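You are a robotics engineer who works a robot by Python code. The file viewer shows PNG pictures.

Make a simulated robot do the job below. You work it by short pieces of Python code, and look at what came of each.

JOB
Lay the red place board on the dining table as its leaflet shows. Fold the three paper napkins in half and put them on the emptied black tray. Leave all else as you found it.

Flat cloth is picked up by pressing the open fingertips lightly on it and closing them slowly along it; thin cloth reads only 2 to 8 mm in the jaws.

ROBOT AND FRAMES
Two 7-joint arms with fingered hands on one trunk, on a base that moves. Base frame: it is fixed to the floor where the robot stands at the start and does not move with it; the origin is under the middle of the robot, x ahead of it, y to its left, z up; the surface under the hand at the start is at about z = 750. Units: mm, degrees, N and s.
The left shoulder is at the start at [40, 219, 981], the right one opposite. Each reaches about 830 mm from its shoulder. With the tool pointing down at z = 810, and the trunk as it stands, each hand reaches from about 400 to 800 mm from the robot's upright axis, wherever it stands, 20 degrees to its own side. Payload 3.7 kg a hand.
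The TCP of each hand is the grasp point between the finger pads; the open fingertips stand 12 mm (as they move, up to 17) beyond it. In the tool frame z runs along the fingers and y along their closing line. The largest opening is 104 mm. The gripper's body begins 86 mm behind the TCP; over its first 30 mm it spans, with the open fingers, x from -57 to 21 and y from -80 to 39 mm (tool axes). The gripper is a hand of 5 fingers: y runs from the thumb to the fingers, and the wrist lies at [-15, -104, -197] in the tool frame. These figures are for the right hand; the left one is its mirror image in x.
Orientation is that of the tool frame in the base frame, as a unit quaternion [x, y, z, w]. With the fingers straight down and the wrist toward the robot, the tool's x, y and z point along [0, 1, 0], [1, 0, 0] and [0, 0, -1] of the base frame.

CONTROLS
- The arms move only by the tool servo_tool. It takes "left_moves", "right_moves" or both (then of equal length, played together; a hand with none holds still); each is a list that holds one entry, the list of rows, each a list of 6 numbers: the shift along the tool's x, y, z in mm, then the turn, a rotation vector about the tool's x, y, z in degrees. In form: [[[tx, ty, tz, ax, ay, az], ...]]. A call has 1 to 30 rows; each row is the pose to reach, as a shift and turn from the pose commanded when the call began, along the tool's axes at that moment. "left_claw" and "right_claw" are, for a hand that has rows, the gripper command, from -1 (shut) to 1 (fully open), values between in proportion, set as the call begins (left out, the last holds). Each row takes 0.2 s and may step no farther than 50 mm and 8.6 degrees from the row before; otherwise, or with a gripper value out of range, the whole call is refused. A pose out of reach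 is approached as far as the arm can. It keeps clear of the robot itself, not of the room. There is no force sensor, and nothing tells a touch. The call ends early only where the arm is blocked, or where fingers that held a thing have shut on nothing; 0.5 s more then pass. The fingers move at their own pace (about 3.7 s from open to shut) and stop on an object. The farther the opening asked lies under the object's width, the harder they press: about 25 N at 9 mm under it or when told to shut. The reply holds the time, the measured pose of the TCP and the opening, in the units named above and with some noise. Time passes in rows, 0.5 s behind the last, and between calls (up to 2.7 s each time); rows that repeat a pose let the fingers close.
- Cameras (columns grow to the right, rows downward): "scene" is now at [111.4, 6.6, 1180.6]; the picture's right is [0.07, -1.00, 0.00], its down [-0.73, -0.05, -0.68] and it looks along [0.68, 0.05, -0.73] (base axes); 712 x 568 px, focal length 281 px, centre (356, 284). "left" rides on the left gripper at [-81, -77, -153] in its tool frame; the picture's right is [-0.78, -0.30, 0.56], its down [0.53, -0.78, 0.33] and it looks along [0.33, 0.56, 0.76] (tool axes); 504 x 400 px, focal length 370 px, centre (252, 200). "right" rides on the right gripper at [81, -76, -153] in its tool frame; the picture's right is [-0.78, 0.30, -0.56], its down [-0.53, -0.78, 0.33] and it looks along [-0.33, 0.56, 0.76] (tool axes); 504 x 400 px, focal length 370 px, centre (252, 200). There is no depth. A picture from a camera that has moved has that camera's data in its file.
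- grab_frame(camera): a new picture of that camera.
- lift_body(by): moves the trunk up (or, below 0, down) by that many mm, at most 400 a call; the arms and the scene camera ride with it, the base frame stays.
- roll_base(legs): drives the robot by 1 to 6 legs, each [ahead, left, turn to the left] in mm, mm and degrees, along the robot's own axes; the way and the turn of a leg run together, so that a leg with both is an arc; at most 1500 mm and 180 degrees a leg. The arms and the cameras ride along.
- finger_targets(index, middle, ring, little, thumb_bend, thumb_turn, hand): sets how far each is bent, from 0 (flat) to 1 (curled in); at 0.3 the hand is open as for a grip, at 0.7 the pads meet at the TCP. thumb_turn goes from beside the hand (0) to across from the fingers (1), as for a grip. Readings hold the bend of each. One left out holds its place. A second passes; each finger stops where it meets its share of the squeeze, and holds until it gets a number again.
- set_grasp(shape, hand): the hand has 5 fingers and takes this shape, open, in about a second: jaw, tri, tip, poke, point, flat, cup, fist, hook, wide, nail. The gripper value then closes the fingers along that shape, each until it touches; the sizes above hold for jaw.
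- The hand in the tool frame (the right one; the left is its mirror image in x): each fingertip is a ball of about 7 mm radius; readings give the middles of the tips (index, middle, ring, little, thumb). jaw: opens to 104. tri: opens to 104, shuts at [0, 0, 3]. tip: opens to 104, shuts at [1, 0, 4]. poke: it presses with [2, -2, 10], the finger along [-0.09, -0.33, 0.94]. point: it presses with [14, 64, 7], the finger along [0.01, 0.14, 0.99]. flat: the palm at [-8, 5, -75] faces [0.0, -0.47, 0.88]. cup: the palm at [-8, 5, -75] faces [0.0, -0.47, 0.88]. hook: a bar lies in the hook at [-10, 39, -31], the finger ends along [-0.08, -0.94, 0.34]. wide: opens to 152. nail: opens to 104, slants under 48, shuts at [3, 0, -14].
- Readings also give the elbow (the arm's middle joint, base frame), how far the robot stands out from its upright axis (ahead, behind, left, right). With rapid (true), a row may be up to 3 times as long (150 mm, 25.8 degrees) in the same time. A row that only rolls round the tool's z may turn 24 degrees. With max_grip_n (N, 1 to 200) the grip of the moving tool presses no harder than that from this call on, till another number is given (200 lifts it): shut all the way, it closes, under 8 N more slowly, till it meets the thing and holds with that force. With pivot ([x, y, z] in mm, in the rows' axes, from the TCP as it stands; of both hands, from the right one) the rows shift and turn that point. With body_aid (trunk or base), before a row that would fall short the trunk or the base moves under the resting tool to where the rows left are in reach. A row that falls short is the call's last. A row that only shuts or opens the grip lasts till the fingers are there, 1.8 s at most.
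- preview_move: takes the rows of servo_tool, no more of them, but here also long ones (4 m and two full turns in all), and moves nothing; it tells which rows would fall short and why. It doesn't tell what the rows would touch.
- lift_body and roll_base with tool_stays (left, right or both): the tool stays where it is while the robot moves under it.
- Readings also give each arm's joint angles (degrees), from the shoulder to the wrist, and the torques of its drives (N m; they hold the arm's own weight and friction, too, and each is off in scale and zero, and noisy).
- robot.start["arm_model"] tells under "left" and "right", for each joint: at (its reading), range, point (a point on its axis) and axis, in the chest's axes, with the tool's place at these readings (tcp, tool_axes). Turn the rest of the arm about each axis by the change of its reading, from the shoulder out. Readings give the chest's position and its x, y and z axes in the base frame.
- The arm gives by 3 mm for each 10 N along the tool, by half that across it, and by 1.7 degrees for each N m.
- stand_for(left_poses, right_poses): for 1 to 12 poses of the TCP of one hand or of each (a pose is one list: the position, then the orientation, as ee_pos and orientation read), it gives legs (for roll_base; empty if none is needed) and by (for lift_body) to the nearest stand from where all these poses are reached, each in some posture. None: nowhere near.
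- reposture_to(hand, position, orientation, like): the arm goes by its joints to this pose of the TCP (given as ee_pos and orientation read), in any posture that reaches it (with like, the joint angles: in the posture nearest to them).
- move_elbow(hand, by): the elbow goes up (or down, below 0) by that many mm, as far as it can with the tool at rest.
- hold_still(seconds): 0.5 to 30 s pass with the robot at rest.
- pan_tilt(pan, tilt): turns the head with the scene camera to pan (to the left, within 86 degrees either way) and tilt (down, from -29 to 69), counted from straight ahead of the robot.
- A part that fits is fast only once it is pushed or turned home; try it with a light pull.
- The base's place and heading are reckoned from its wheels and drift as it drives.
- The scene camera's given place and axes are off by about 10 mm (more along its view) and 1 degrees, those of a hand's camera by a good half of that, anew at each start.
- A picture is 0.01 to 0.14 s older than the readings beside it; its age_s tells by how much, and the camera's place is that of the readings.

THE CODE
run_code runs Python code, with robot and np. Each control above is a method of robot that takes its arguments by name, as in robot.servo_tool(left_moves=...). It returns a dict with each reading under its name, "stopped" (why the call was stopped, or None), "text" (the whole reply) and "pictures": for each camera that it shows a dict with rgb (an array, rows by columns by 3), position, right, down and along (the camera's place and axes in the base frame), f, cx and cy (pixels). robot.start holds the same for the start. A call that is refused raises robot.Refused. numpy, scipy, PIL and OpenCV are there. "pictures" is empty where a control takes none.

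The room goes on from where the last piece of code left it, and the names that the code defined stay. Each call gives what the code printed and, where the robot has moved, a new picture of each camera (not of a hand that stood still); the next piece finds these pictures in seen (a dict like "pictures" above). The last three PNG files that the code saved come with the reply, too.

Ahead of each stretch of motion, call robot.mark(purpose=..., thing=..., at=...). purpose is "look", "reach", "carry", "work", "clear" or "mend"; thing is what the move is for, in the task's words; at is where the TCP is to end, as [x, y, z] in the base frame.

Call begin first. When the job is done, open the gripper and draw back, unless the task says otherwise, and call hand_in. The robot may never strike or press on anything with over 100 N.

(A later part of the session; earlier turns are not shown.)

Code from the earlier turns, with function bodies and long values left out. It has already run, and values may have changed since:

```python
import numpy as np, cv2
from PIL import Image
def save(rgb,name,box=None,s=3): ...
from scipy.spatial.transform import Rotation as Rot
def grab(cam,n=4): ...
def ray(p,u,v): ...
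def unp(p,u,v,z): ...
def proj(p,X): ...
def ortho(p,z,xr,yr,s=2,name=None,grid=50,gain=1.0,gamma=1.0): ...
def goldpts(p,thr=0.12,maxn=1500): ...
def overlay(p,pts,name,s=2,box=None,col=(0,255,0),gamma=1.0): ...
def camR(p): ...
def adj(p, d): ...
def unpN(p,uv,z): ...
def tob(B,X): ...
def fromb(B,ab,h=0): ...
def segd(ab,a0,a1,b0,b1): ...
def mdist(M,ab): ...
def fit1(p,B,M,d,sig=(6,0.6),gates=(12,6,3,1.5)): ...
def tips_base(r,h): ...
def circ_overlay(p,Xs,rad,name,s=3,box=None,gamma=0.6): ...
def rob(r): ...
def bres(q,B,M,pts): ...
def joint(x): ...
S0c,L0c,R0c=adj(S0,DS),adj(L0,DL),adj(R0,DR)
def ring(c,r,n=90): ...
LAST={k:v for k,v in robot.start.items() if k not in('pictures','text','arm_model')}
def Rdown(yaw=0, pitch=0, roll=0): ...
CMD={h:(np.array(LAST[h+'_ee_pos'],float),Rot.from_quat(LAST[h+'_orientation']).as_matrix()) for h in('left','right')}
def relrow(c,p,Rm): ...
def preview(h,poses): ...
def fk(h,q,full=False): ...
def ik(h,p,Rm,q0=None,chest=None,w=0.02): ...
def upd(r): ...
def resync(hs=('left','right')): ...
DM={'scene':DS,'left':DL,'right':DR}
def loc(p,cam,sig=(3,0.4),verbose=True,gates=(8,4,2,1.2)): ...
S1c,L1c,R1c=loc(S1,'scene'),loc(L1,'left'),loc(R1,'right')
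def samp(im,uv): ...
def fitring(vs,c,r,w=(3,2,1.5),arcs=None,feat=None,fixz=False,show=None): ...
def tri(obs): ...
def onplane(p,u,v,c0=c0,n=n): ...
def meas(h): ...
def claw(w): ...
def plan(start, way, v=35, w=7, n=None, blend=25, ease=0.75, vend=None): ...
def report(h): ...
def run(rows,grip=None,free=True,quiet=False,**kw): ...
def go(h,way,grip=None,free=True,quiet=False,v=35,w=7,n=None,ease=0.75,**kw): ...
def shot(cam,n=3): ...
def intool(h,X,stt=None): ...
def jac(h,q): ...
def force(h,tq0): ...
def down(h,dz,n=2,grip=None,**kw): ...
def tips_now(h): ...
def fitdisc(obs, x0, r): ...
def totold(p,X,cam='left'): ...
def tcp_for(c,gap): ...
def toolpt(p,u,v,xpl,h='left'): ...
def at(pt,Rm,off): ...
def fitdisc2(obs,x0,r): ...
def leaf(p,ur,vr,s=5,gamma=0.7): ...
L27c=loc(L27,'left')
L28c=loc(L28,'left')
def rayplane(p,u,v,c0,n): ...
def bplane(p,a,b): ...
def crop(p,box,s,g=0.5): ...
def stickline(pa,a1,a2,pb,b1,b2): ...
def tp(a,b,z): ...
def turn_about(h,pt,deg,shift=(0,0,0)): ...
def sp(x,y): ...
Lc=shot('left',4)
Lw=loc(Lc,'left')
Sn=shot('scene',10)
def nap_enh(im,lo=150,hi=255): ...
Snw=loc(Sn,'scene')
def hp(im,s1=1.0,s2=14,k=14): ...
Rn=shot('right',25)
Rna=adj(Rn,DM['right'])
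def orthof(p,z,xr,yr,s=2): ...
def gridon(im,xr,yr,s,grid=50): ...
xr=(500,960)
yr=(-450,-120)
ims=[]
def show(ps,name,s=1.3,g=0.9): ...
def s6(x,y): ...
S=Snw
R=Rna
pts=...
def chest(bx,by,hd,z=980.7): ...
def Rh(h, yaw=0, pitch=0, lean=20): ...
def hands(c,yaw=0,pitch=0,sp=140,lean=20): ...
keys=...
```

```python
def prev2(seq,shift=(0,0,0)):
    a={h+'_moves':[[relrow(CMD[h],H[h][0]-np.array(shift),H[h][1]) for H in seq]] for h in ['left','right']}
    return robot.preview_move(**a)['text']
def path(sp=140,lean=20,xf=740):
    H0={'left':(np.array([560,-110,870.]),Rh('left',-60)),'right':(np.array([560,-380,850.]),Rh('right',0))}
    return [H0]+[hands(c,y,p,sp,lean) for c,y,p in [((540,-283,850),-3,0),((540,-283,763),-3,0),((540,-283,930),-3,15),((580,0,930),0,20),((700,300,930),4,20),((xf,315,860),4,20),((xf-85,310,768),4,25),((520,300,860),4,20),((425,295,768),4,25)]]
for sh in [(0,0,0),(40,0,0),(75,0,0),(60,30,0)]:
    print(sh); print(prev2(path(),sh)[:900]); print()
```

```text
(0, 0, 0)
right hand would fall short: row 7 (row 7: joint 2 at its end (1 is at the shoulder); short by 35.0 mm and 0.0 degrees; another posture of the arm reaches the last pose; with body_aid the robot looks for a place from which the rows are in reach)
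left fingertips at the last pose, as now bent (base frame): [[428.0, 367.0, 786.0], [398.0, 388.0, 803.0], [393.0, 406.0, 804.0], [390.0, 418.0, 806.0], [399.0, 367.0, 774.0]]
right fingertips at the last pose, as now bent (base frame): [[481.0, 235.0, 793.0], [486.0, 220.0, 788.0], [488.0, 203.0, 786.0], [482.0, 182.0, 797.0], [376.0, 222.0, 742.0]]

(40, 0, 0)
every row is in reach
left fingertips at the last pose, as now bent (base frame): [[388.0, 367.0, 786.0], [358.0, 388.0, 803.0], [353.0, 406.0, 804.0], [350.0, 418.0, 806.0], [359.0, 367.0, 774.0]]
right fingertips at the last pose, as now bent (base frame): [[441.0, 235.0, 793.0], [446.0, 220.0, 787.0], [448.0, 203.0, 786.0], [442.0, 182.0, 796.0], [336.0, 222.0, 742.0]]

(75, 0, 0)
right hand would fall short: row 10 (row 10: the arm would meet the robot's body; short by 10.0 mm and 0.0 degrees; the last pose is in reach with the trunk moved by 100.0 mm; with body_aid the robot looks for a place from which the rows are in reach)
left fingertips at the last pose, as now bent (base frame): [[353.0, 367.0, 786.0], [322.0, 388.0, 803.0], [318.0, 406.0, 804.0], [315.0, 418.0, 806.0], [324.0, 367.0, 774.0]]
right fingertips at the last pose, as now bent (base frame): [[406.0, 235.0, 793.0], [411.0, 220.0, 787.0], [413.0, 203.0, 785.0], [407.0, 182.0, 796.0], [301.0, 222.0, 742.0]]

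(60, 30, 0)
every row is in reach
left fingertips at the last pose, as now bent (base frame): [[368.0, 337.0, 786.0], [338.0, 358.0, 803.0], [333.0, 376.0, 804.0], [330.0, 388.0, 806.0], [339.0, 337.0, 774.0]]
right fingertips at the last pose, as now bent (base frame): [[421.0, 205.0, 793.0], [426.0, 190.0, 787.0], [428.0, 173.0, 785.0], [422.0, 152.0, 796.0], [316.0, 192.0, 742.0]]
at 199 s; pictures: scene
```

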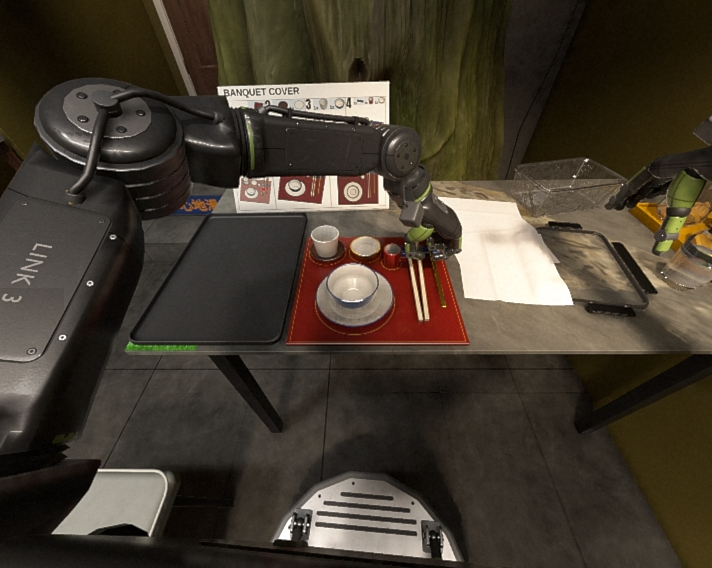

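```python
for sp_,ln in [(100,0),(140,0),(140,10),(140,15),(120,20),(100,20)]:
    t=prev2(path(sp_,ln)[:4],(55,20,0)); print(sp_,ln,[x[:260] for x in t.split('\n') if 'fingertips' not in x])
def segd(a0,a1,b0,b1):
    s=np.linspace(0,1,25)[:,None]; A=a0+s*(a1-a0); Bq=b0+s*(b1-b0); return np.linalg.norm(A[:,None]-Bq[None],axis=2).min()
def clear(H,ch,q):
    P={}
    for h in ['left','right']:
        q[h],e=ik(h,*H[h],q0=q[h],chest=ch); p,Rm,pts=fk(h,q[h],True); pts=ch[0]+pts@ch[1].T
        cam=H[h][0]+H[h][1]@np.array([81 if h=='right' else -81,-76,-153]); P[h]=dict(el=pts[3],wr=pts[5],fl=pts[6],cam=cam,tcp=H[h][0])
    L,R_=P['left'],P['right']
    return dict(cam=np.linalg.norm(L['cam']-R_['cam']).round(),fore=segd(L['el'],L['wr'],R_['el'],R_['wr']).round(),lcam_rfore=segd(L['cam'],L['cam'],R_['el'],R_['wr']).round(),rcam_lfore=segd(R_['cam'],R_['cam'],L['el'],L['wr']).round(),el_z=(L['el'][2].round(),R_['el'][2].round()))
q={'left':None,'right':None}
for H in path()[1:]: print(clear(H,chest(112,20,0),q))
```

```text
100 0 ['left hand would fall short: row 2, 3, 4 (row 2: joint 2 at its end (1 is at the shoulder); short by 6.0 mm and 3.0 degrees; no clear posture reaches the last pose from here; it does with the base -71.0 mm ahead and -71.0 to the left; it does with the tool turn']
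140 0 ['every row is in reach']
140 10 ['every row is in reach']
140 15 ['every row is in reach']
120 20 ['every row is in reach']
100 20 ['every row is in reach']
{'cam': np.float64(92.0), 'fore': np.float64(303.0), 'lcam_rfore': np.float64(201.0), 'rcam_lfore': np.float64(199.0), 'el_z': (np.float64(1148.0), np.float64(988.0))}
{'cam': np.float64(92.0), 'fore': np.float64(303.0), 'lcam_rfore': np.float64(202.0), 'rcam_lfore': np.float64(198.0), 'el_z': (np.float64(1102.0), np.float64(985.0))}
{'cam': np.float64(92.0), 'fore': np.float64(301.0), 'lcam_rfore': np.float64(198.0), 'rcam_lfore': np.float64(200.0), 'el_z': (np.float64(1191.0), np.float64(993.0))}
{'cam': np.float64(92.0), 'fore': np.float64(305.0), 'lcam_rfore': np.float64(203.0), 'rcam_lfore': np.float64(200.0), 'el_z': (np.float64(1177.0), np.float64(981.0))}
{'cam': np.float64(92.0), 'fore': np.float64(309.0), 'lcam_rfore': np.float64(201.0), 'rcam_lfore': np.float64(204.0), 'el_z': (np.float64(1048.0), np.float64(1002.0))}
{'cam': np.float64(92.0), 'fore': np.float64(293.0), 'lcam_rfore': np.float64(197.0), 'rcam_lfore': np.float64(194.0), 'el_z': (np.float64(1037.0), np.float64(969.0))}
{'cam': np.float64(92.0), 'fore': np.float64(297.0), 'lcam_rfore': np.float64(197.0), 'rcam_lfore': np.float64(197.0), 'el_z': (np.float64(974.0), np.float64(896.0))}
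{'cam': np.float64(92.0), 'fore': np.float64(305.0), 'lcam_rfore': np.float64(199.0), 'rcam_lfore': np.float64(202.0), 'el_z': (np.float64(981.0), np.float64(936.0))}
{'cam': np.float64(92.0), 'fore': np.float64(304.0), 'lcam_rfore': np.float64(199.0), 'rcam_lfore': np.float64(202.0), 'el_z': (np.float64(959.0), np.float64(880.0))}
at 199 s; pictures: scene
```

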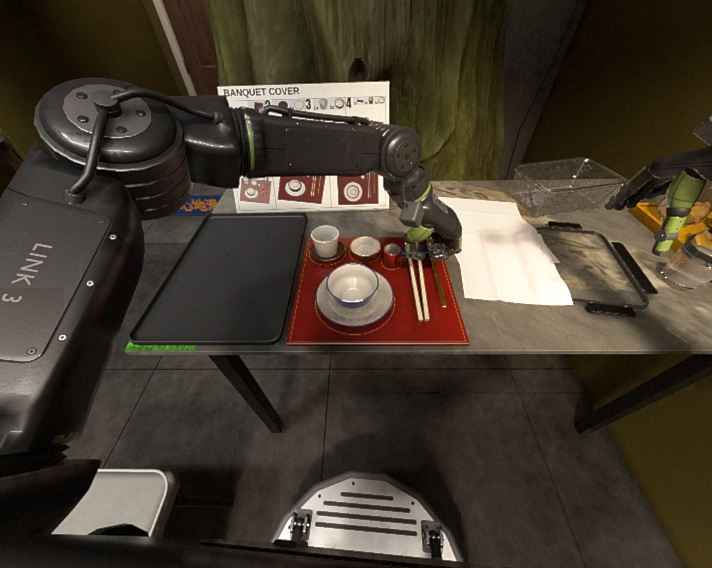

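```python
def go2(ways,grip=None,v=35,w=7,ease=0.75,free=True,quiet=False,dry=False,**kw):
    ns=[len(plan(CMD[h],ways[h],v=v,w=w,ease=ease)) for h in ways]; n=max(ns)
    rows={h:plan(CMD[h],ways[h],v=v,w=w,n=n,ease=ease) for h in ways}
    if dry:
        t=robot.preview_move(**{h+'_moves':[[relrow(CMD[h],p,Rm) for p,Rm in rows[h][:30]]] for h in rows})['text']
        print(n,[x[:300] for x in t.split('\n') if 'fingertips' not in x]); return rows
    return run(rows,grip,free,quiet,**kw)
ways={'left':[(np.array([555,-100,860.]),Rdown(-72,0,-5)),(np.array([475,-160,875.]),Rh('left',-3))],
      'right':[(np.array([520,-305,850.]),Rh('right',-3))]}
rows=go2(ways,dry=True)
t=robot.preview_move(left_moves=[[relrow(CMD['left'],p,Rm) for p,Rm in rows['left']]])
print(t['text'][:300])
```

```text
14 ['every row is in reach']
every row is in reach
left fingertips at the last pose, as now bent (base frame): [[490.0, -159.0, 888.0], [472.0, -135.0, 916.0], [470.0, -117.0, 918.0], [470.0, -104.0, 921.0], [459.0, -156.0, 889.0]]
at 199 s; pictures: scene
```

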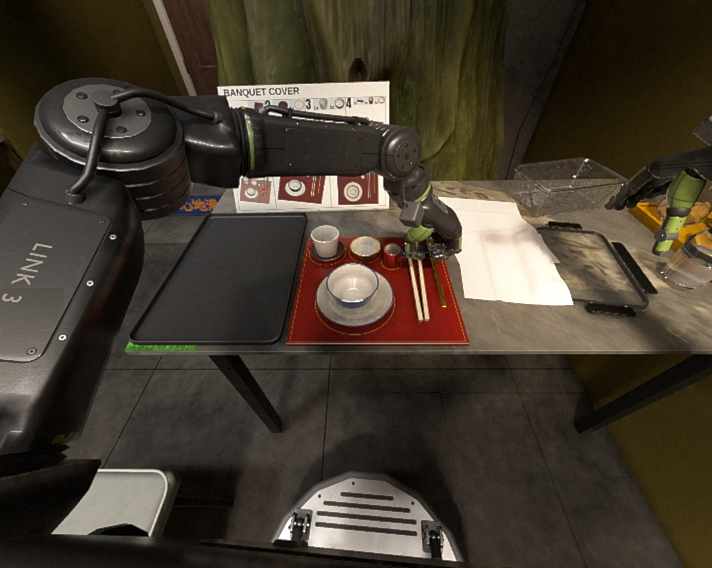

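```python
robot.mark(purpose='reach',thing='paper napkin',at=[575,-285,850])
r=run(rows)
r=robot.roll_base(legs=[[55,20,0]]); upd(r); print(r['stopped'],r['robot x, y, heading']); 
for h in ['right','left']:
    r=robot.set_grasp(shape='tip',hand=h); upd(r)
resync()
for h in ['left','right']: print(h,CMD[h][0].round(1),LAST[h+'_fingertips'],LAST[h+'_width'],LAST[h+'_joint angles'])
Lc=shot('left',4); Rc_=shot('right',4); Sc=shot('scene',6)
```

```text
left pos [ 475.1 -160.1  874.7] err [ 0.1 -0.1 -0.3] [ 0.2 -0.3  0.1] w 14.4 bend [0.73, 0.93, 0.95, 0.96, 0.5, 1.0]
   q [137.8, -5.3, -120.4, 103.6, 85.4, -40.8, 120.3] tq [12.61, 5.62, 3.28, -5.28, -0.51, 0.13, 0.11]
right pos [ 518.6 -305.2  850.9] err [-1.4 -0.2  0.9] [ 0.  -0.1 -0.1] w 103.7 bend [0.3, 0.3, 0.3, 0.3, 0.3, 0.97]
   q [74.1, 80.5, -62.3, 116.5, 82.1, -61.8, 47.1] tq [7.91, 1.7, 6.57, -0.39, -0.26, 0.83, -0.07]
None [109.2, 19.6, 0.1]
left [ 529.5 -140.9  874.3] [[0.0, 58.6, 1.9], [9.3, -3.5, -47.7], [25.1, -6.7, -55.4], [36.0, -8.5, -62.0], [-1.2, -57.6, 1.4]] 90.9 [137.7, -5.3, -120.4, 103.6, 85.4, -40.7, 120.3]
right [ 573.5 -286.   851.2] [[0.8, 58.1, 2.2], [-9.3, -3.5, -46.6], [-25.3, -6.4, -54.7], [-35.3, -7.4, -61.9], [0.2, -59.6, 2.3]] 97.9 [74.0, 80.7, -62.3, 116.6, 82.2, -61.3, 47.0]
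at 214 s; pictures: scene, right, left
```

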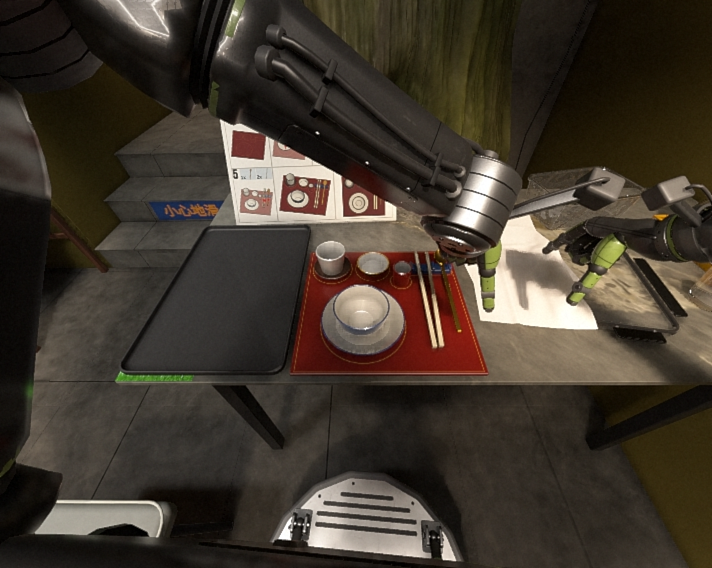

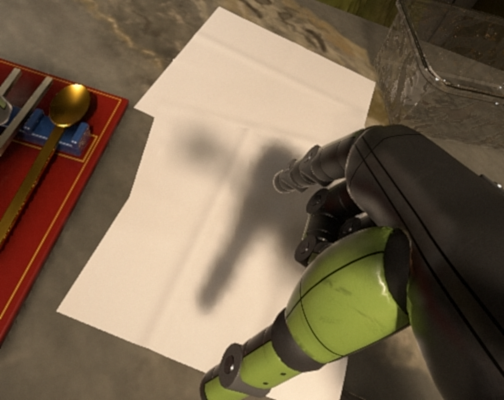

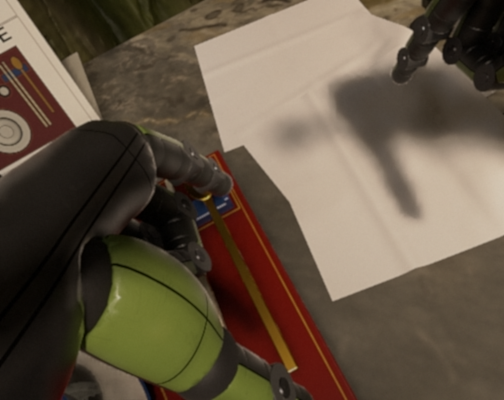

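```python
Lc=shot('left',12); Rc_=shot('right',12)
Sw=loc(Sc,'scene',sig=(4,0.4),gates=(10,5,2,1.2)); Lw=loc(Lc,'left',sig=(4,0.4),gates=(10,5,2,1.2)); Rw=loc(Rc_,'right',sig=(4,0.4),gates=(10,5,2,1.2))
X0=np.array([560,-285,753.])
print('told-world scene',totold(Sc,X0,'scene')-X0,'left',totold(Lc,X0,'left')-X0,'right',totold(Rc_,X0,'right')-X0)
xr=(500,960); yr=(-450,-120)
ims=[gridon(hp(orthof(p,753,xr,yr,2),1.2,14,22),xr,yr,2) for p in [Lw,Rw]]
Image.fromarray(np.hstack(ims)).save('a.png')
print('N1 nl',tri([(Lw,333,300),(Rw,56,311)]),'N3 nl',tri([(Lw,225,152),(Rw,134,107)]),'N3 fl',tri([(Lw,195,46),(Rw,220,6)]))
ortho(Sw,765,(390,760),(-190,190),2.5,'b.png')
```

```text
Traceback (most recent call last):
  File "code123", line 3, in <module>
    Sw=loc(Sc,'scene',sig=(4,0.4),gates=(10,5,2,1.2)); Lw=loc(Lc,'left',sig=(4,0.4),gates=(10,5,2,1.2)); Rw=loc(Rc_,'right',sig=(4,0.4),gates=(10,5,2,1.2))
  File "code12", line 7, in loc
    e=bres(adj(p,d),B,M,pts); X=tob(B,unpN(adj(p,d),pts,B[2])); s=pts[(np.abs(e)<g)&(np.abs(X[:,0])<150)&(np.abs(X[:,1])<160)]
  File "code7", line 5, in bres
    return mdist(M,tob(B,X))/dist*q['f']
           ~~~~~^^^^^^^^^^^^
  File "code6", line 27, in mdist
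    D+= [segd(ab,ra0,ra0,-Bb,rb1),segd(ab,ra1,ra1,-Bb,rb1),segd(ab,ra0,ra1,rb1,rb1),segd(ab,-A,-A,-Bb,Bb),segd(ab,A,A,-Bb,Bb),segd(ab,-A,A,Bb,Bb),segd(ab,-A,A,-Bb,-Bb)]
         ~~~~^^^^^^^^^^^^^^^^^^^^
TypeError: segd() takes 4 positional arguments but 5 were given
at 228 s; pictures: none, as the robot has not moved
```

```python
seg2seg=segd
def segd(ab,a0,a1,b0,b1):
    da=np.maximum(np.maximum(a0-ab[:,0],ab[:,0]-a1),0) if a0!=a1 else ab[:,0]-a0
    db=np.maximum(np.maximum(b0-ab[:,1],ab[:,1]-b1),0) if b0!=b1 else ab[:,1]-b0
    return np.hypot(da,db)*np.sign(da if a0==a1 else db)
del clear
Sw=loc(Sc,'scene',sig=(4,0.4),gates=(10,5,2,1.2)); Lw=loc(Lc,'left',sig=(4,0.4),gates=(10,5,2,1.2)); Rw=loc(Rc_,'right',sig=(4,0.4),gates=(10,5,2,1.2))
X0=np.array([560,-285,753.])
for p,c in [(Sc,'scene'),(Lc,'left'),(Rc_,'right')]:
    if 'd' in p: print('told-world',c,(totold(p,X0,c)-X0).round(1))
xr=(500,960); yr=(-450,-120)
ims=[gridon(hp(orthof(p,753,xr,yr,2),1.2,14,22),xr,yr,2) for p in [Lw,Rw]]
Image.fromarray(np.hstack(ims)).save('a.png')
print('N1 nl',tri([(Lw,333,300),(Rw,56,311)]),'N3 nl',tri([(Lw,225,152),(Rw,134,107)]),'N3 fl',tri([(Lw,195,46),(Rw,220,6)]))
ortho(Sw,765,(390,760),(-190,190),2.5,'b.png');
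```

```text
scene 421 0.3 [ 0.3  -0.87 -0.72 -0.1  -0.03  0.14]
left 293 0.12 [ 2.09 -3.67  0.92  0.24  0.12 -0.03]
right 322 0.16 [-0.62 -1.72  0.53 -0.1   0.06  0.17]
told-world scene [ 1.1 -0.1  0.1]
told-world left [-3.2  4.6 -1.2]
told-world right [-1.1 -1.  -0.2]
N1 nl (array([ 537.8516957 , -182.82131059,  754.73538622]), [array([0., 0.]), array([ 0. , -0.1])]) N3 nl (array([ 723.50111519, -153.71719913,  752.89074685]), [array([-0.3, -0.5]), array([-0.1,  0.7])]) N3 fl (array([ 923.09348066, -175.22857292,  751.16177675]), [array([-0.6, -1.4]), array([-0.5,  1.6])])
at 228 s; pictures: a.png, b.png
```

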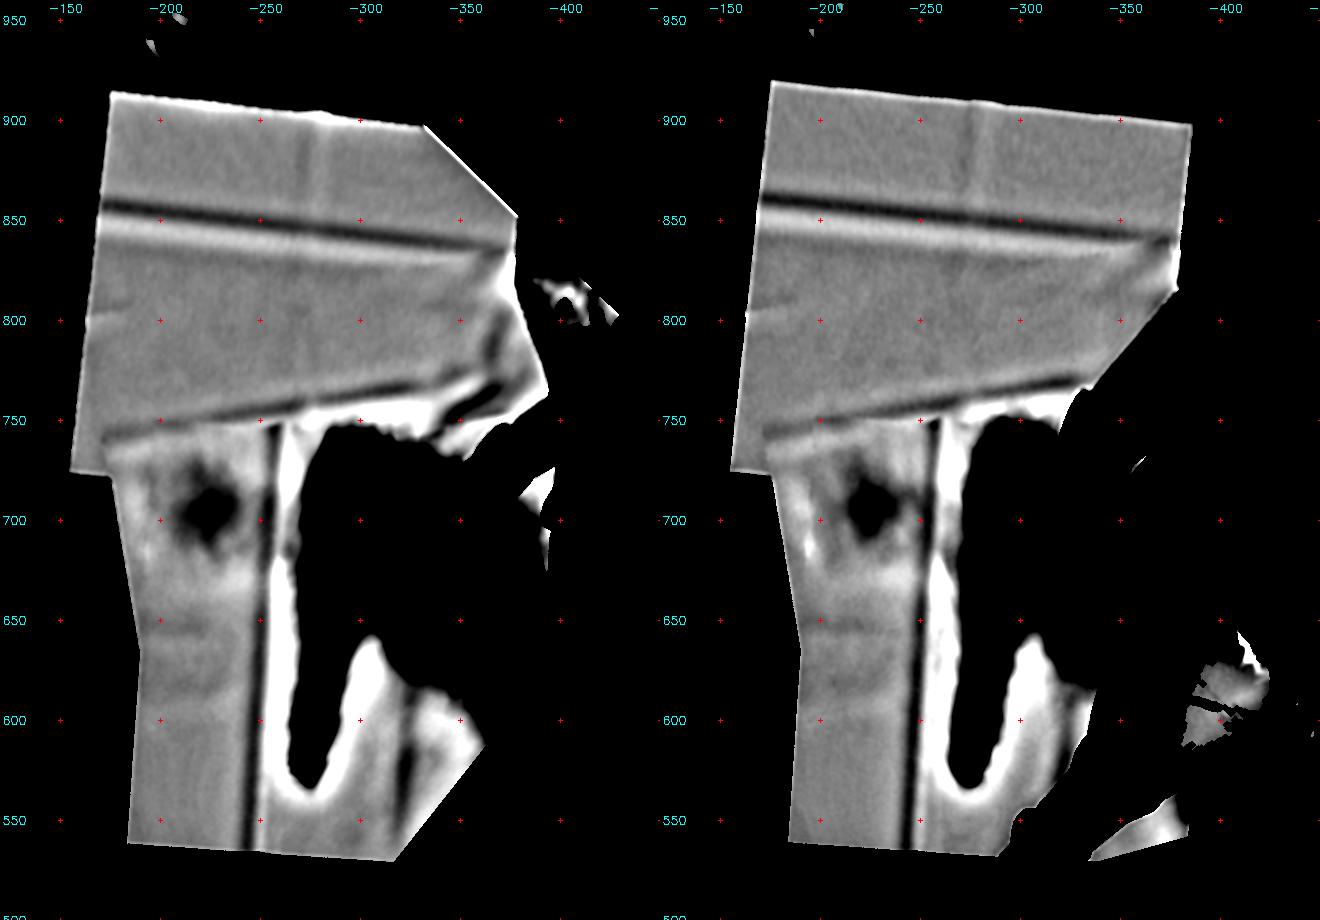

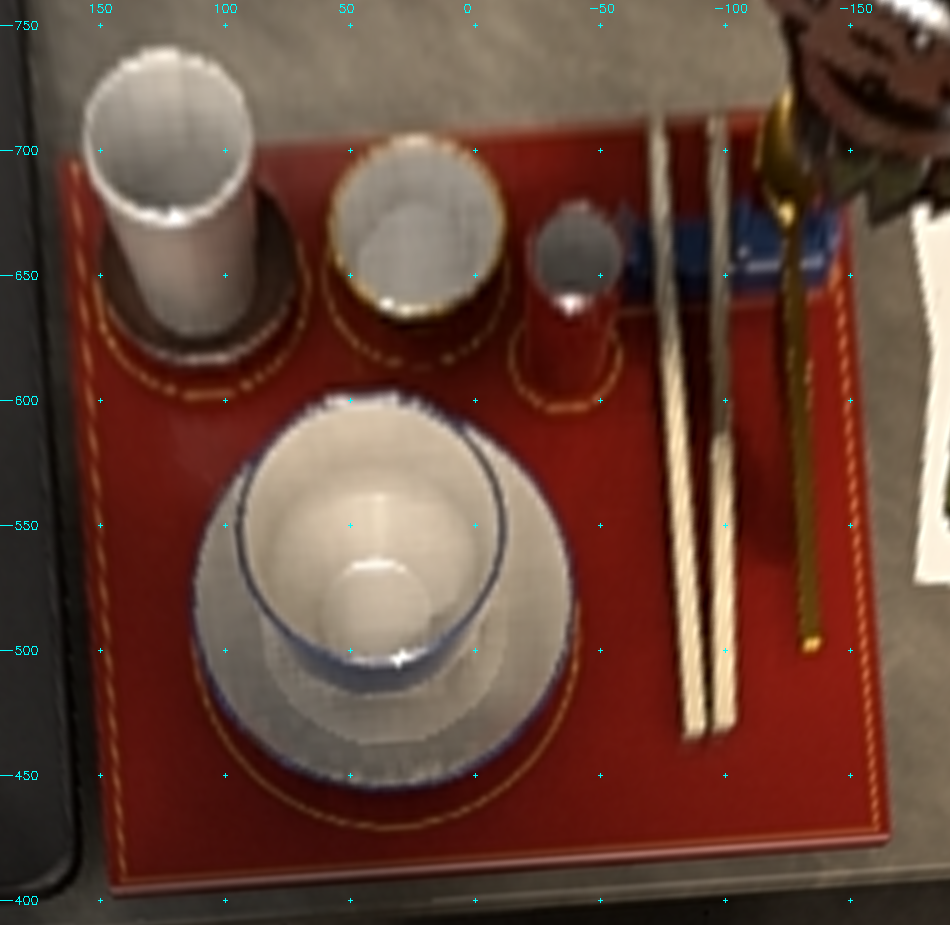

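```python
RR=Rh('right',-3); RL=Rh('left',-3)
robot.mark(purpose='reach',thing='paper napkin',at=[573,-286,763])
r=go('right',[(np.array([573,-286,772.]),RR,9)],grip=claw(40),max_grip_n=200)
print(LAST['right_fingertips'],tips_base(LAST,'right').round(1))
```

```text
right pos [ 572.4 -286.7  771.4] err [-0.6 -0.7 -0.6] [ 0.2  0.2 -0.1] w 42.1 bend [0.54, 0.93, 0.95, 0.96, 0.54, 1.0]
   q [64.3, 81.5, -67.5, 116.9, 73.8, -49.1, 48.9] tq [7.58, 4.32, 6.55, 0.8, -0.21, 0.84, -0.12]
[[0.5, 28.0, 3.4], [-9.3, -3.5, -46.6], [-25.3, -6.4, -54.7], [-35.3, -7.4, -61.9], [0.0, -28.7, 2.7]] [[ 600.4 -286.6  768.3]
 [ 567.7 -311.3  811.9]
 [ 563.9 -328.9  814. ]
 [ 562.3 -340.7  817.3]
 [ 543.8 -284.2  769. ]]
at 231 s; pictures: scene, right
```

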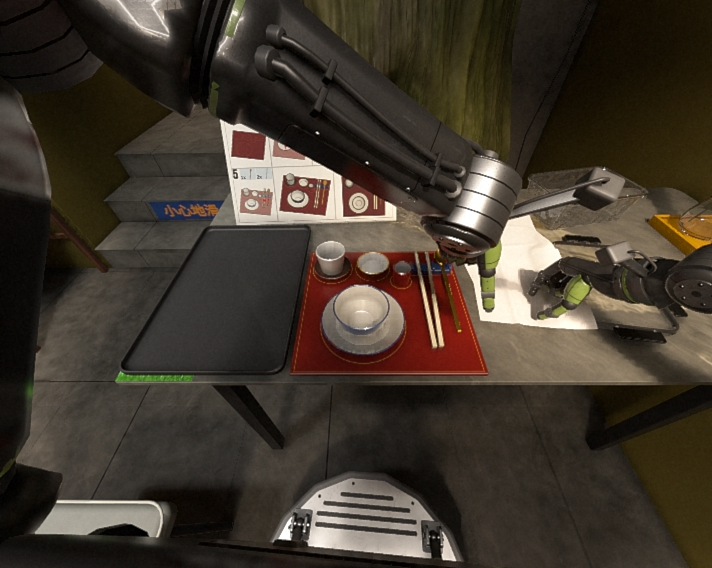

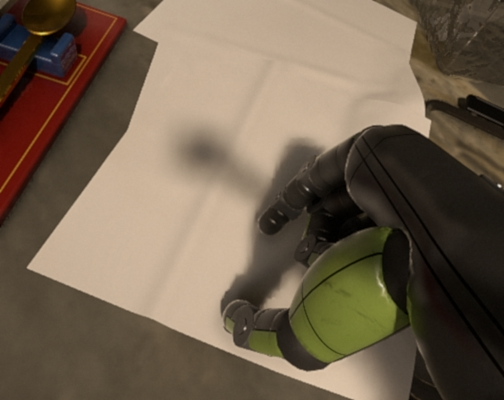

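```python
r=down('right',6.5,2); tqR=list(LAST['right_joint torques'])
for i in range(4):
    r=down('right',1.6,1); F=force('right',tqR); e=meas('right')[0]-CMD['right'][0]; print('tot',F.round(1),tips_base(LAST,'right')[[0,4],2].round(1))
    if F[2]>2.0: break
```

```text
right pos [ 573.1 -286.1  765.9] err [0.3 0.1 0.6] [ 0.2  0.  -0.1] w 42.1 bend [0.54, 0.93, 0.95, 0.96, 0.54, 1.0]
   q [63.6, 81.3, -67.8, 116.7, 73.0, -48.2, 49.2] tq [7.49, 4.2, 6.37, 0.94, -0.28, 0.66, 0.02]
dF [0.2 0.3 0.5] [[-0.3, 26.9, 3.4], [-9.3, -3.5, -46.6], [-25.3, -6.4, -54.7], [-35.3, -7.4, -61.9], [0.0, -28.7, 2.7]]
right pos [ 572.8 -285.7  766.2] err [-0.   0.5  2.5] [ 0.2 -0.2 -0.1] w 39.8 bend [0.54, 0.93, 0.95, 0.96, 0.54, 1.0]
   q [63.5, 81.3, -67.8, 116.7, 72.9, -48.0, 49.3] tq [6.35, 4.3, 5.19, 0.25, -0.39, 0.52, -0.05]
dF [-1.9 -0.2  3.4] [[-0.3, 27.1, 3.6], [-9.3, -3.5, -46.6], [-24.9, -7.0, -56.2], [-35.3, -7.4, -61.9], [-0.1, -27.1, 3.5]]
tot [-1.9 -0.2  3.4] [762.8 762.8]
at 236 s; pictures: scene, right
```

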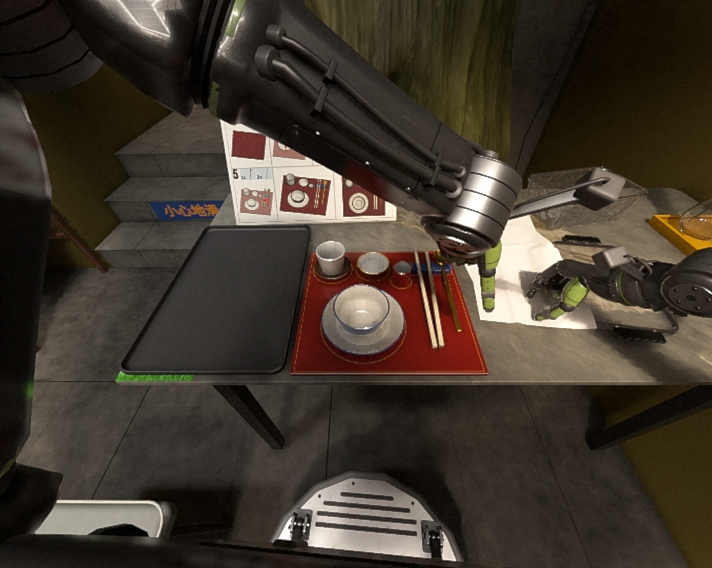

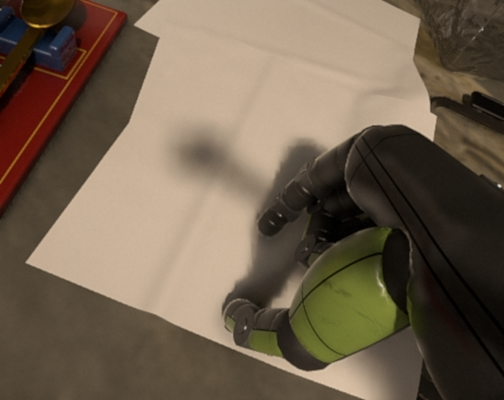

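```python
robot.mark(purpose='work',thing='paper napkin',at=[478,-290,765])
p0=CMD['right'][0].copy(); p0[2]=764.7
r=go('right',[(p0+[-35,-1.5,0],RR,10)],free=False)
print(force('right',tqR).round(1),LAST['right_fingertips'])
```

```text
right pos [ 537.9 -287.5  766. ] err [0.1 0.2 1.3] [ 0.1 -0.2 -0.2] w 41.0 bend [0.54, 0.93, 0.95, 0.96, 0.54, 1.0]
   q [61.6, 87.7, -68.1, 123.6, 72.0, -45.4, 51.6] tq [4.76, 4.4, 5.1, 0.41, -0.02, 0.28, -0.14]
[ 0.6 -0.5  3.3] [[-0.3, 27.1, 3.6], [-9.3, -3.5, -46.6], [-24.9, -7.0, -56.2], [-35.3, -7.4, -61.9], [0.1, -28.4, 2.7]]
at 238 s; pictures: scene, right
```

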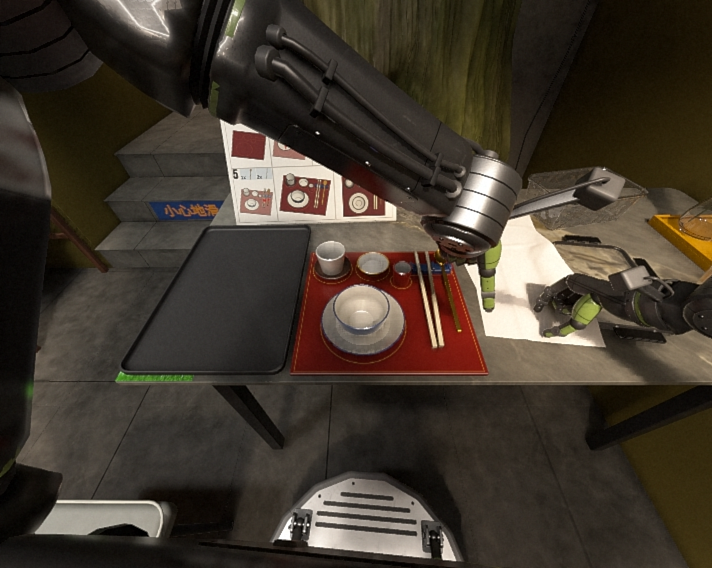

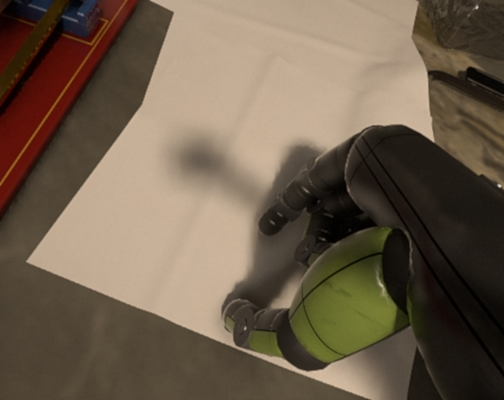

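```python
L2_=shot('left',6); R2_=shot('right',6)
Lw2=adj(L2_,Lc['d']); Rw2=loc(R2_,'right',sig=(4,0.4),gates=(10,5,2,1.2))
xr=(470,960); yr=(-450,-120)
ims=[gridon(hp(orthof(p,753,xr,yr,2),1.2,14,22),xr,yr,2) for p in [Lw2,Rw2]]
Image.fromarray(np.hstack(ims)).save('a.png')
show([Lc,L2_],'b.png',1.6)
```

```text
right 318 0.17 [ 0.13 -1.21 -0.61 -0.1   0.04  0.3 ]
at 246 s; pictures: a.png, b.png
```

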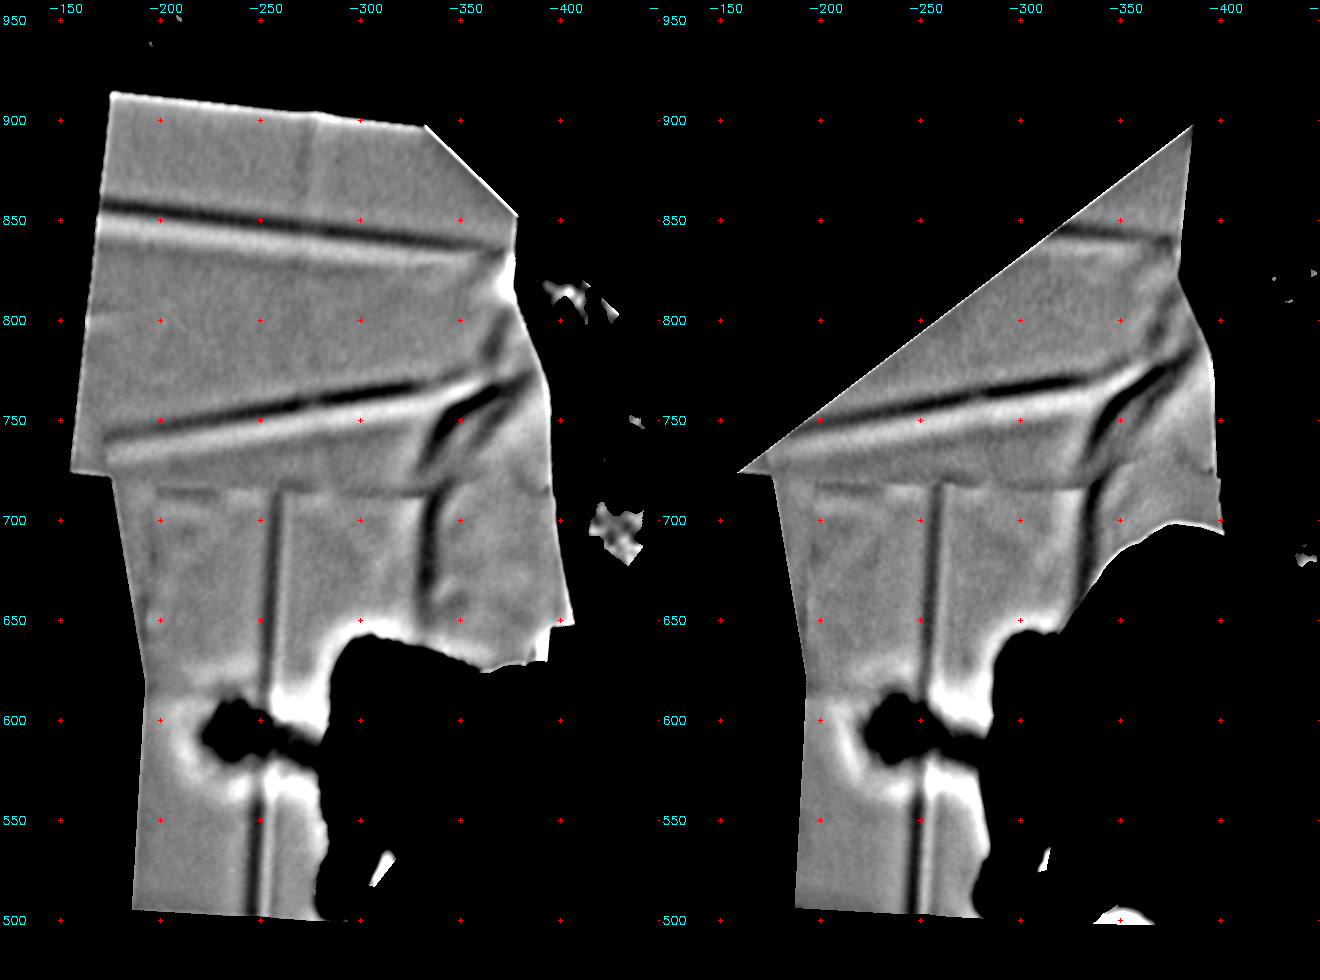

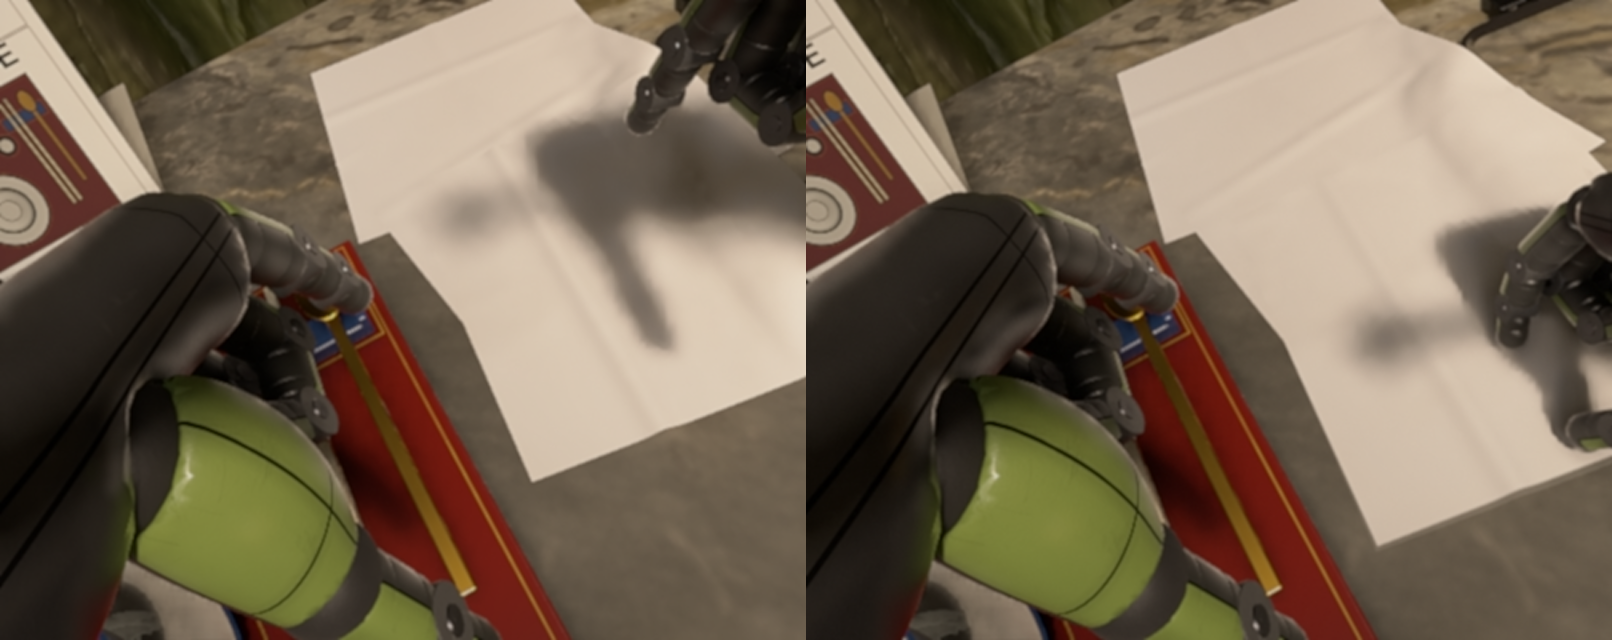

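```python
p0=CMD['right'][0].copy()
r=go('right',[(p0+[-68,-2,0],RR,14)],free=False)
robot.mark(purpose='reach',thing='paper napkin',at=[532,-356,766])
p1=CMD['right'][0].copy()
ways={'right':[(p1+[0,0,14],RR,10),(np.array([515,-345,790.]),RR,18),(np.array([531,-356,786.]),RR,12)],
      'left':[(np.array([532,-160,850.]),RL,12),(np.array([536,-212,805.]),RL,16),(np.array([537,-221,786.]),RL,12)]}
rows=go2(ways,dry=True)
def camgap(rows):
    return min(np.linalg.norm((pl+Rl@np.array([-86,-84,-164]))-(pr+Rr@np.array([86,-84,-164]))) for (pl,Rl),(pr,Rr) in zip(rows['left'],rows['right']))
print(camgap(rows))
```

```text
right pos [ 469.5 -289.4  765.5] err [-0.3  0.3  0.8] [ 0.1  0.1 -0.1] w 42.1 bend [0.54, 0.93, 0.95, 0.96, 0.53, 1.0]
   q [58.6, 100.9, -70.2, 135.3, 70.8, -38.7, 54.1] tq [4.07, 4.13, 5.27, 0.04, -0.23, 0.65, -0.07]
10 ['every row is in reach']
85.69120454923193
at 251 s; pictures: scene, right
```

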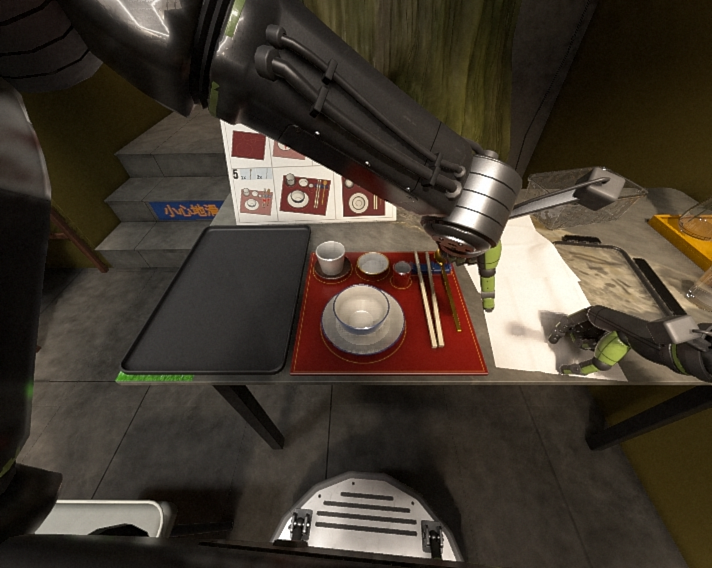

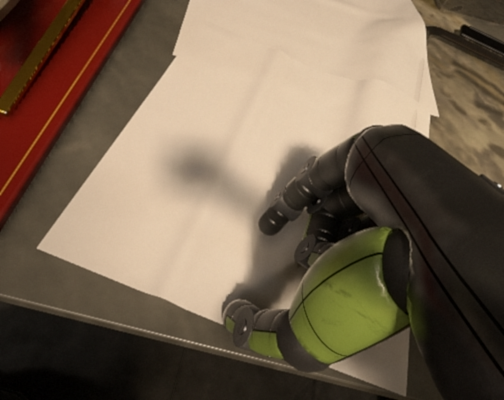

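```python
L2_=shot('left',6); R2_=shot('right',6); S2_=shot('scene',4)
Lw2=adj(L2_,Lc['d']); Rw2=loc(R2_,'right',sig=(4,0.4),gates=(10,5,2,1.2)); Sw2=adj(S2_,Sc['d'])
xr=(400,760); yr=(-430,-150)
ims=[gridon(hp(orthof(p,754,xr,yr,2),1.0,14,18),xr,yr,2) for p in [Lw2,Rw2]]+[ortho(Sw2,754,xr,yr,2)]
Image.fromarray(np.hstack(ims)).save('a.png')
print((totold(R2_,X0,'right')-X0).round(1))
```

```text
right 252 0.03 [-0.5  -0.34 -0.34 -0.19  0.06  0.21]
[0.6 0.1 0.1]
at 261 s; pictures: a.png
```

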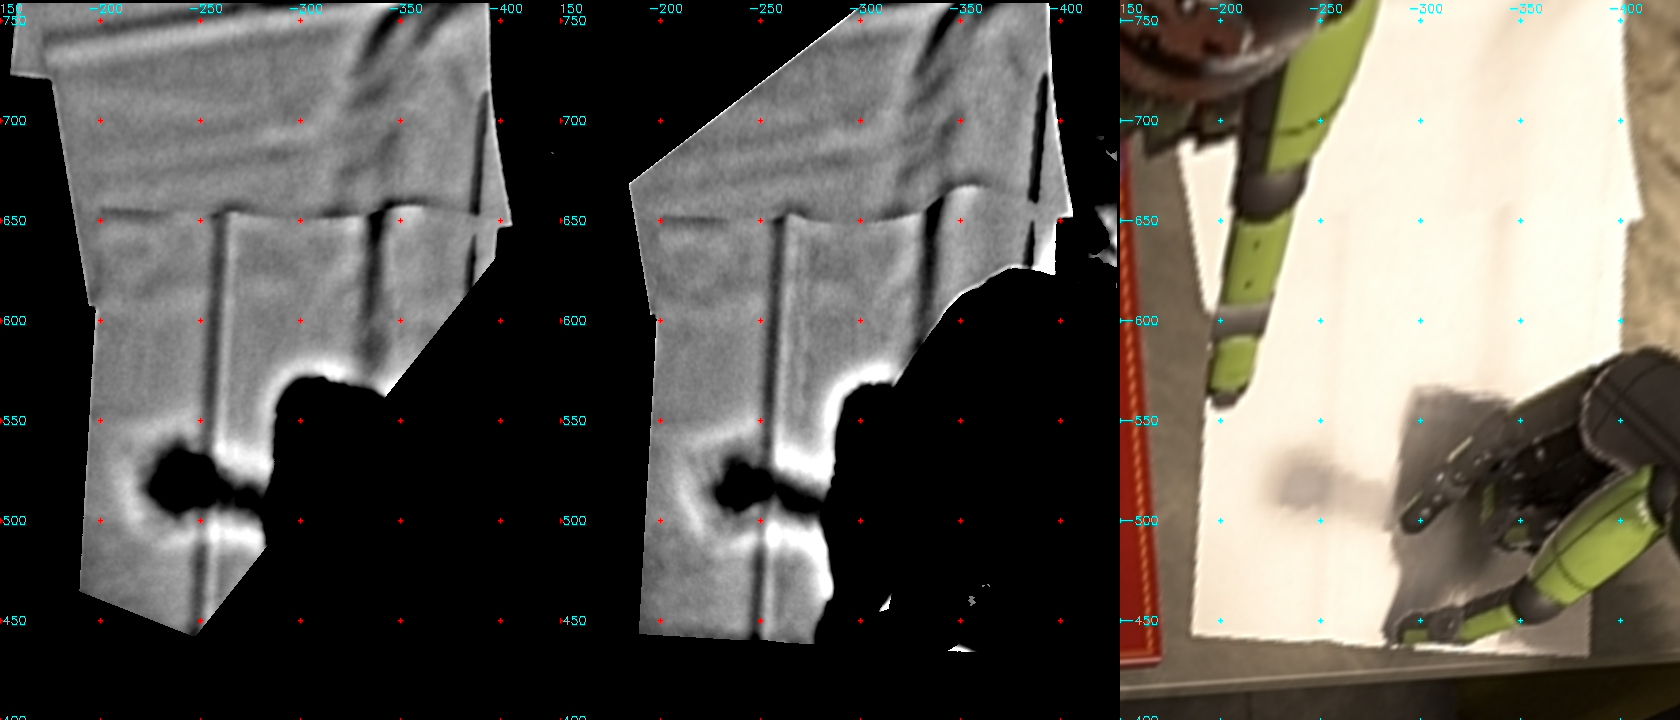

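```python
robot.mark(purpose='reach',thing='paper napkin',at=[540,-356,766])
p1=CMD['right'][0].copy()
ways={'right':[(p1+[0,0,14],RR,9),(np.array([520,-345,790.]),RR,18),(np.array([540,-356,786.]),RR,12),(np.array([540,-356,776.]),RR,7)],
      'left':[(np.array([534,-160,850.]),RL,12),(np.array([541,-212,805.]),RL,16),(np.array([543,-222,788.]),RL,12),(np.array([543,-222,774.]),RL,7)]}
rows=go2(ways,dry=True); print(camgap(rows))
r=run(rows,{'left':claw(40)},max_grip_n=200)
for h in ['left','right']: print(LAST[h+'_fingertips'],tips_base(LAST,h)[[0,4]].round(1))
```

```text
12 ['every row is in reach']
84.1344573874544
right pos [ 540.4 -355.3  776.7] err [0.4 0.7 0.7] [ 0.1  0.1 -0.1] w 42.1 bend [0.54, 0.93, 0.95, 0.96, 0.53, 1.0]
   q [60.5, 93.3, -65.9, 114.5, 89.0, -43.2, 31.5] tq [6.01, 5.15, 6.43, -0.35, -0.09, 0.79, -0.05]
left pos [ 543.7 -220.8  774.3] err [0.7 1.2 0.3] [-0.1 -0.1 -0.1] w 38.6 bend [0.55, 0.93, 0.95, 0.96, 0.55, 1.0]
   q [100.6, -12.2, -104.7, 86.5, 58.3, -63.6, 115.9] tq [15.31, 2.48, 5.61, -2.04, -0.88, 0.2, 0.13]
[[0.0, 25.7, 4.7], [9.3, -3.5, -47.7], [25.1, -6.7, -55.4], [36.8, -8.4, -62.0], [-0.7, -27.5, 3.7]] [[ 569.3 -223.8  769.9]
 [ 516.1 -221.2  771. ]]
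[[-0.3, 27.1, 3.6], [-9.3, -3.5, -46.6], [-24.9, -7.0, -56.2], [-35.3, -7.4, -61.9], [0.3, -27.9, 2.6]] [[ 567.5 -355.8  773.2]
 [ 512.6 -352.6  774.4]]
at 266 s; pictures: scene, right, left
```

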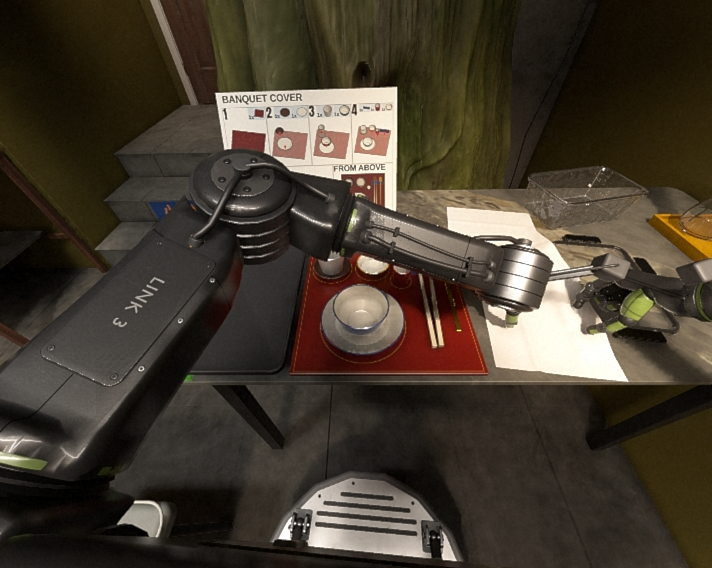

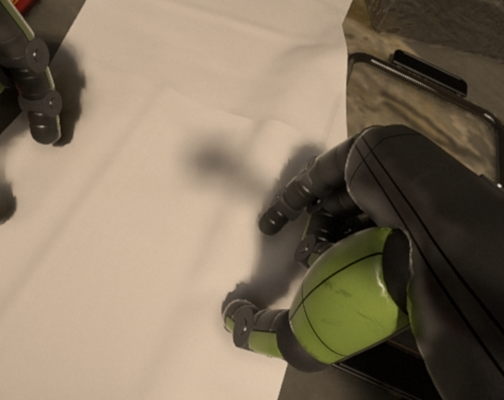

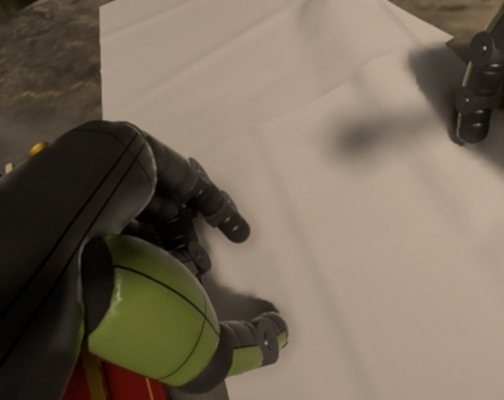

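```python
L3_=shot('left',3); R3_=shot('right',3)
La=adj(L3_,DM['left']); Ra=adj(R3_,DM['right'])
tl=tips_base(LAST,'left'); tr=tips_base(LAST,'right')
print('left idx in R cam',proj(Ra,tl[0]).round(1),'in L',proj(La,tl[0]).round(1),'thumb',proj(La,tl[4]).round(1))
print('right idx in L cam',proj(La,tr[0]).round(1),'in R',proj(Ra,tr[0]).round(1),'thumb',proj(Ra,tr[4]).round(1))
print(tri([(La,236,231),(Ra,45,129)]),tri([(La,472,128),(Ra,271,222)]))
Image.fromarray(np.hstack([crop(L3_,(180,170,320,370),3.5),crop(R3_,(0,40,140,240),3.5),crop(R3_,(180,170,320,370),3.5)])).save('a.png')
```

```text
left idx in R cam [ 38. 135.] in L [239.3 233.1] thumb [272.4 329.8]
right idx in L cam [470.3 123.3] in R [267.1 220.1] thumb [234.7 313. ]
(array([ 576.05311134, -222.01135084,  764.68797881]), [array([-0.9, -2.4]), array([-1.1,  2.3])]) (array([ 569.23209929, -359.03234952,  767.41712483]), [array([-0.9, -2.2]), array([-0.9,  2. ])])
at 266 s; pictures: a.png
```

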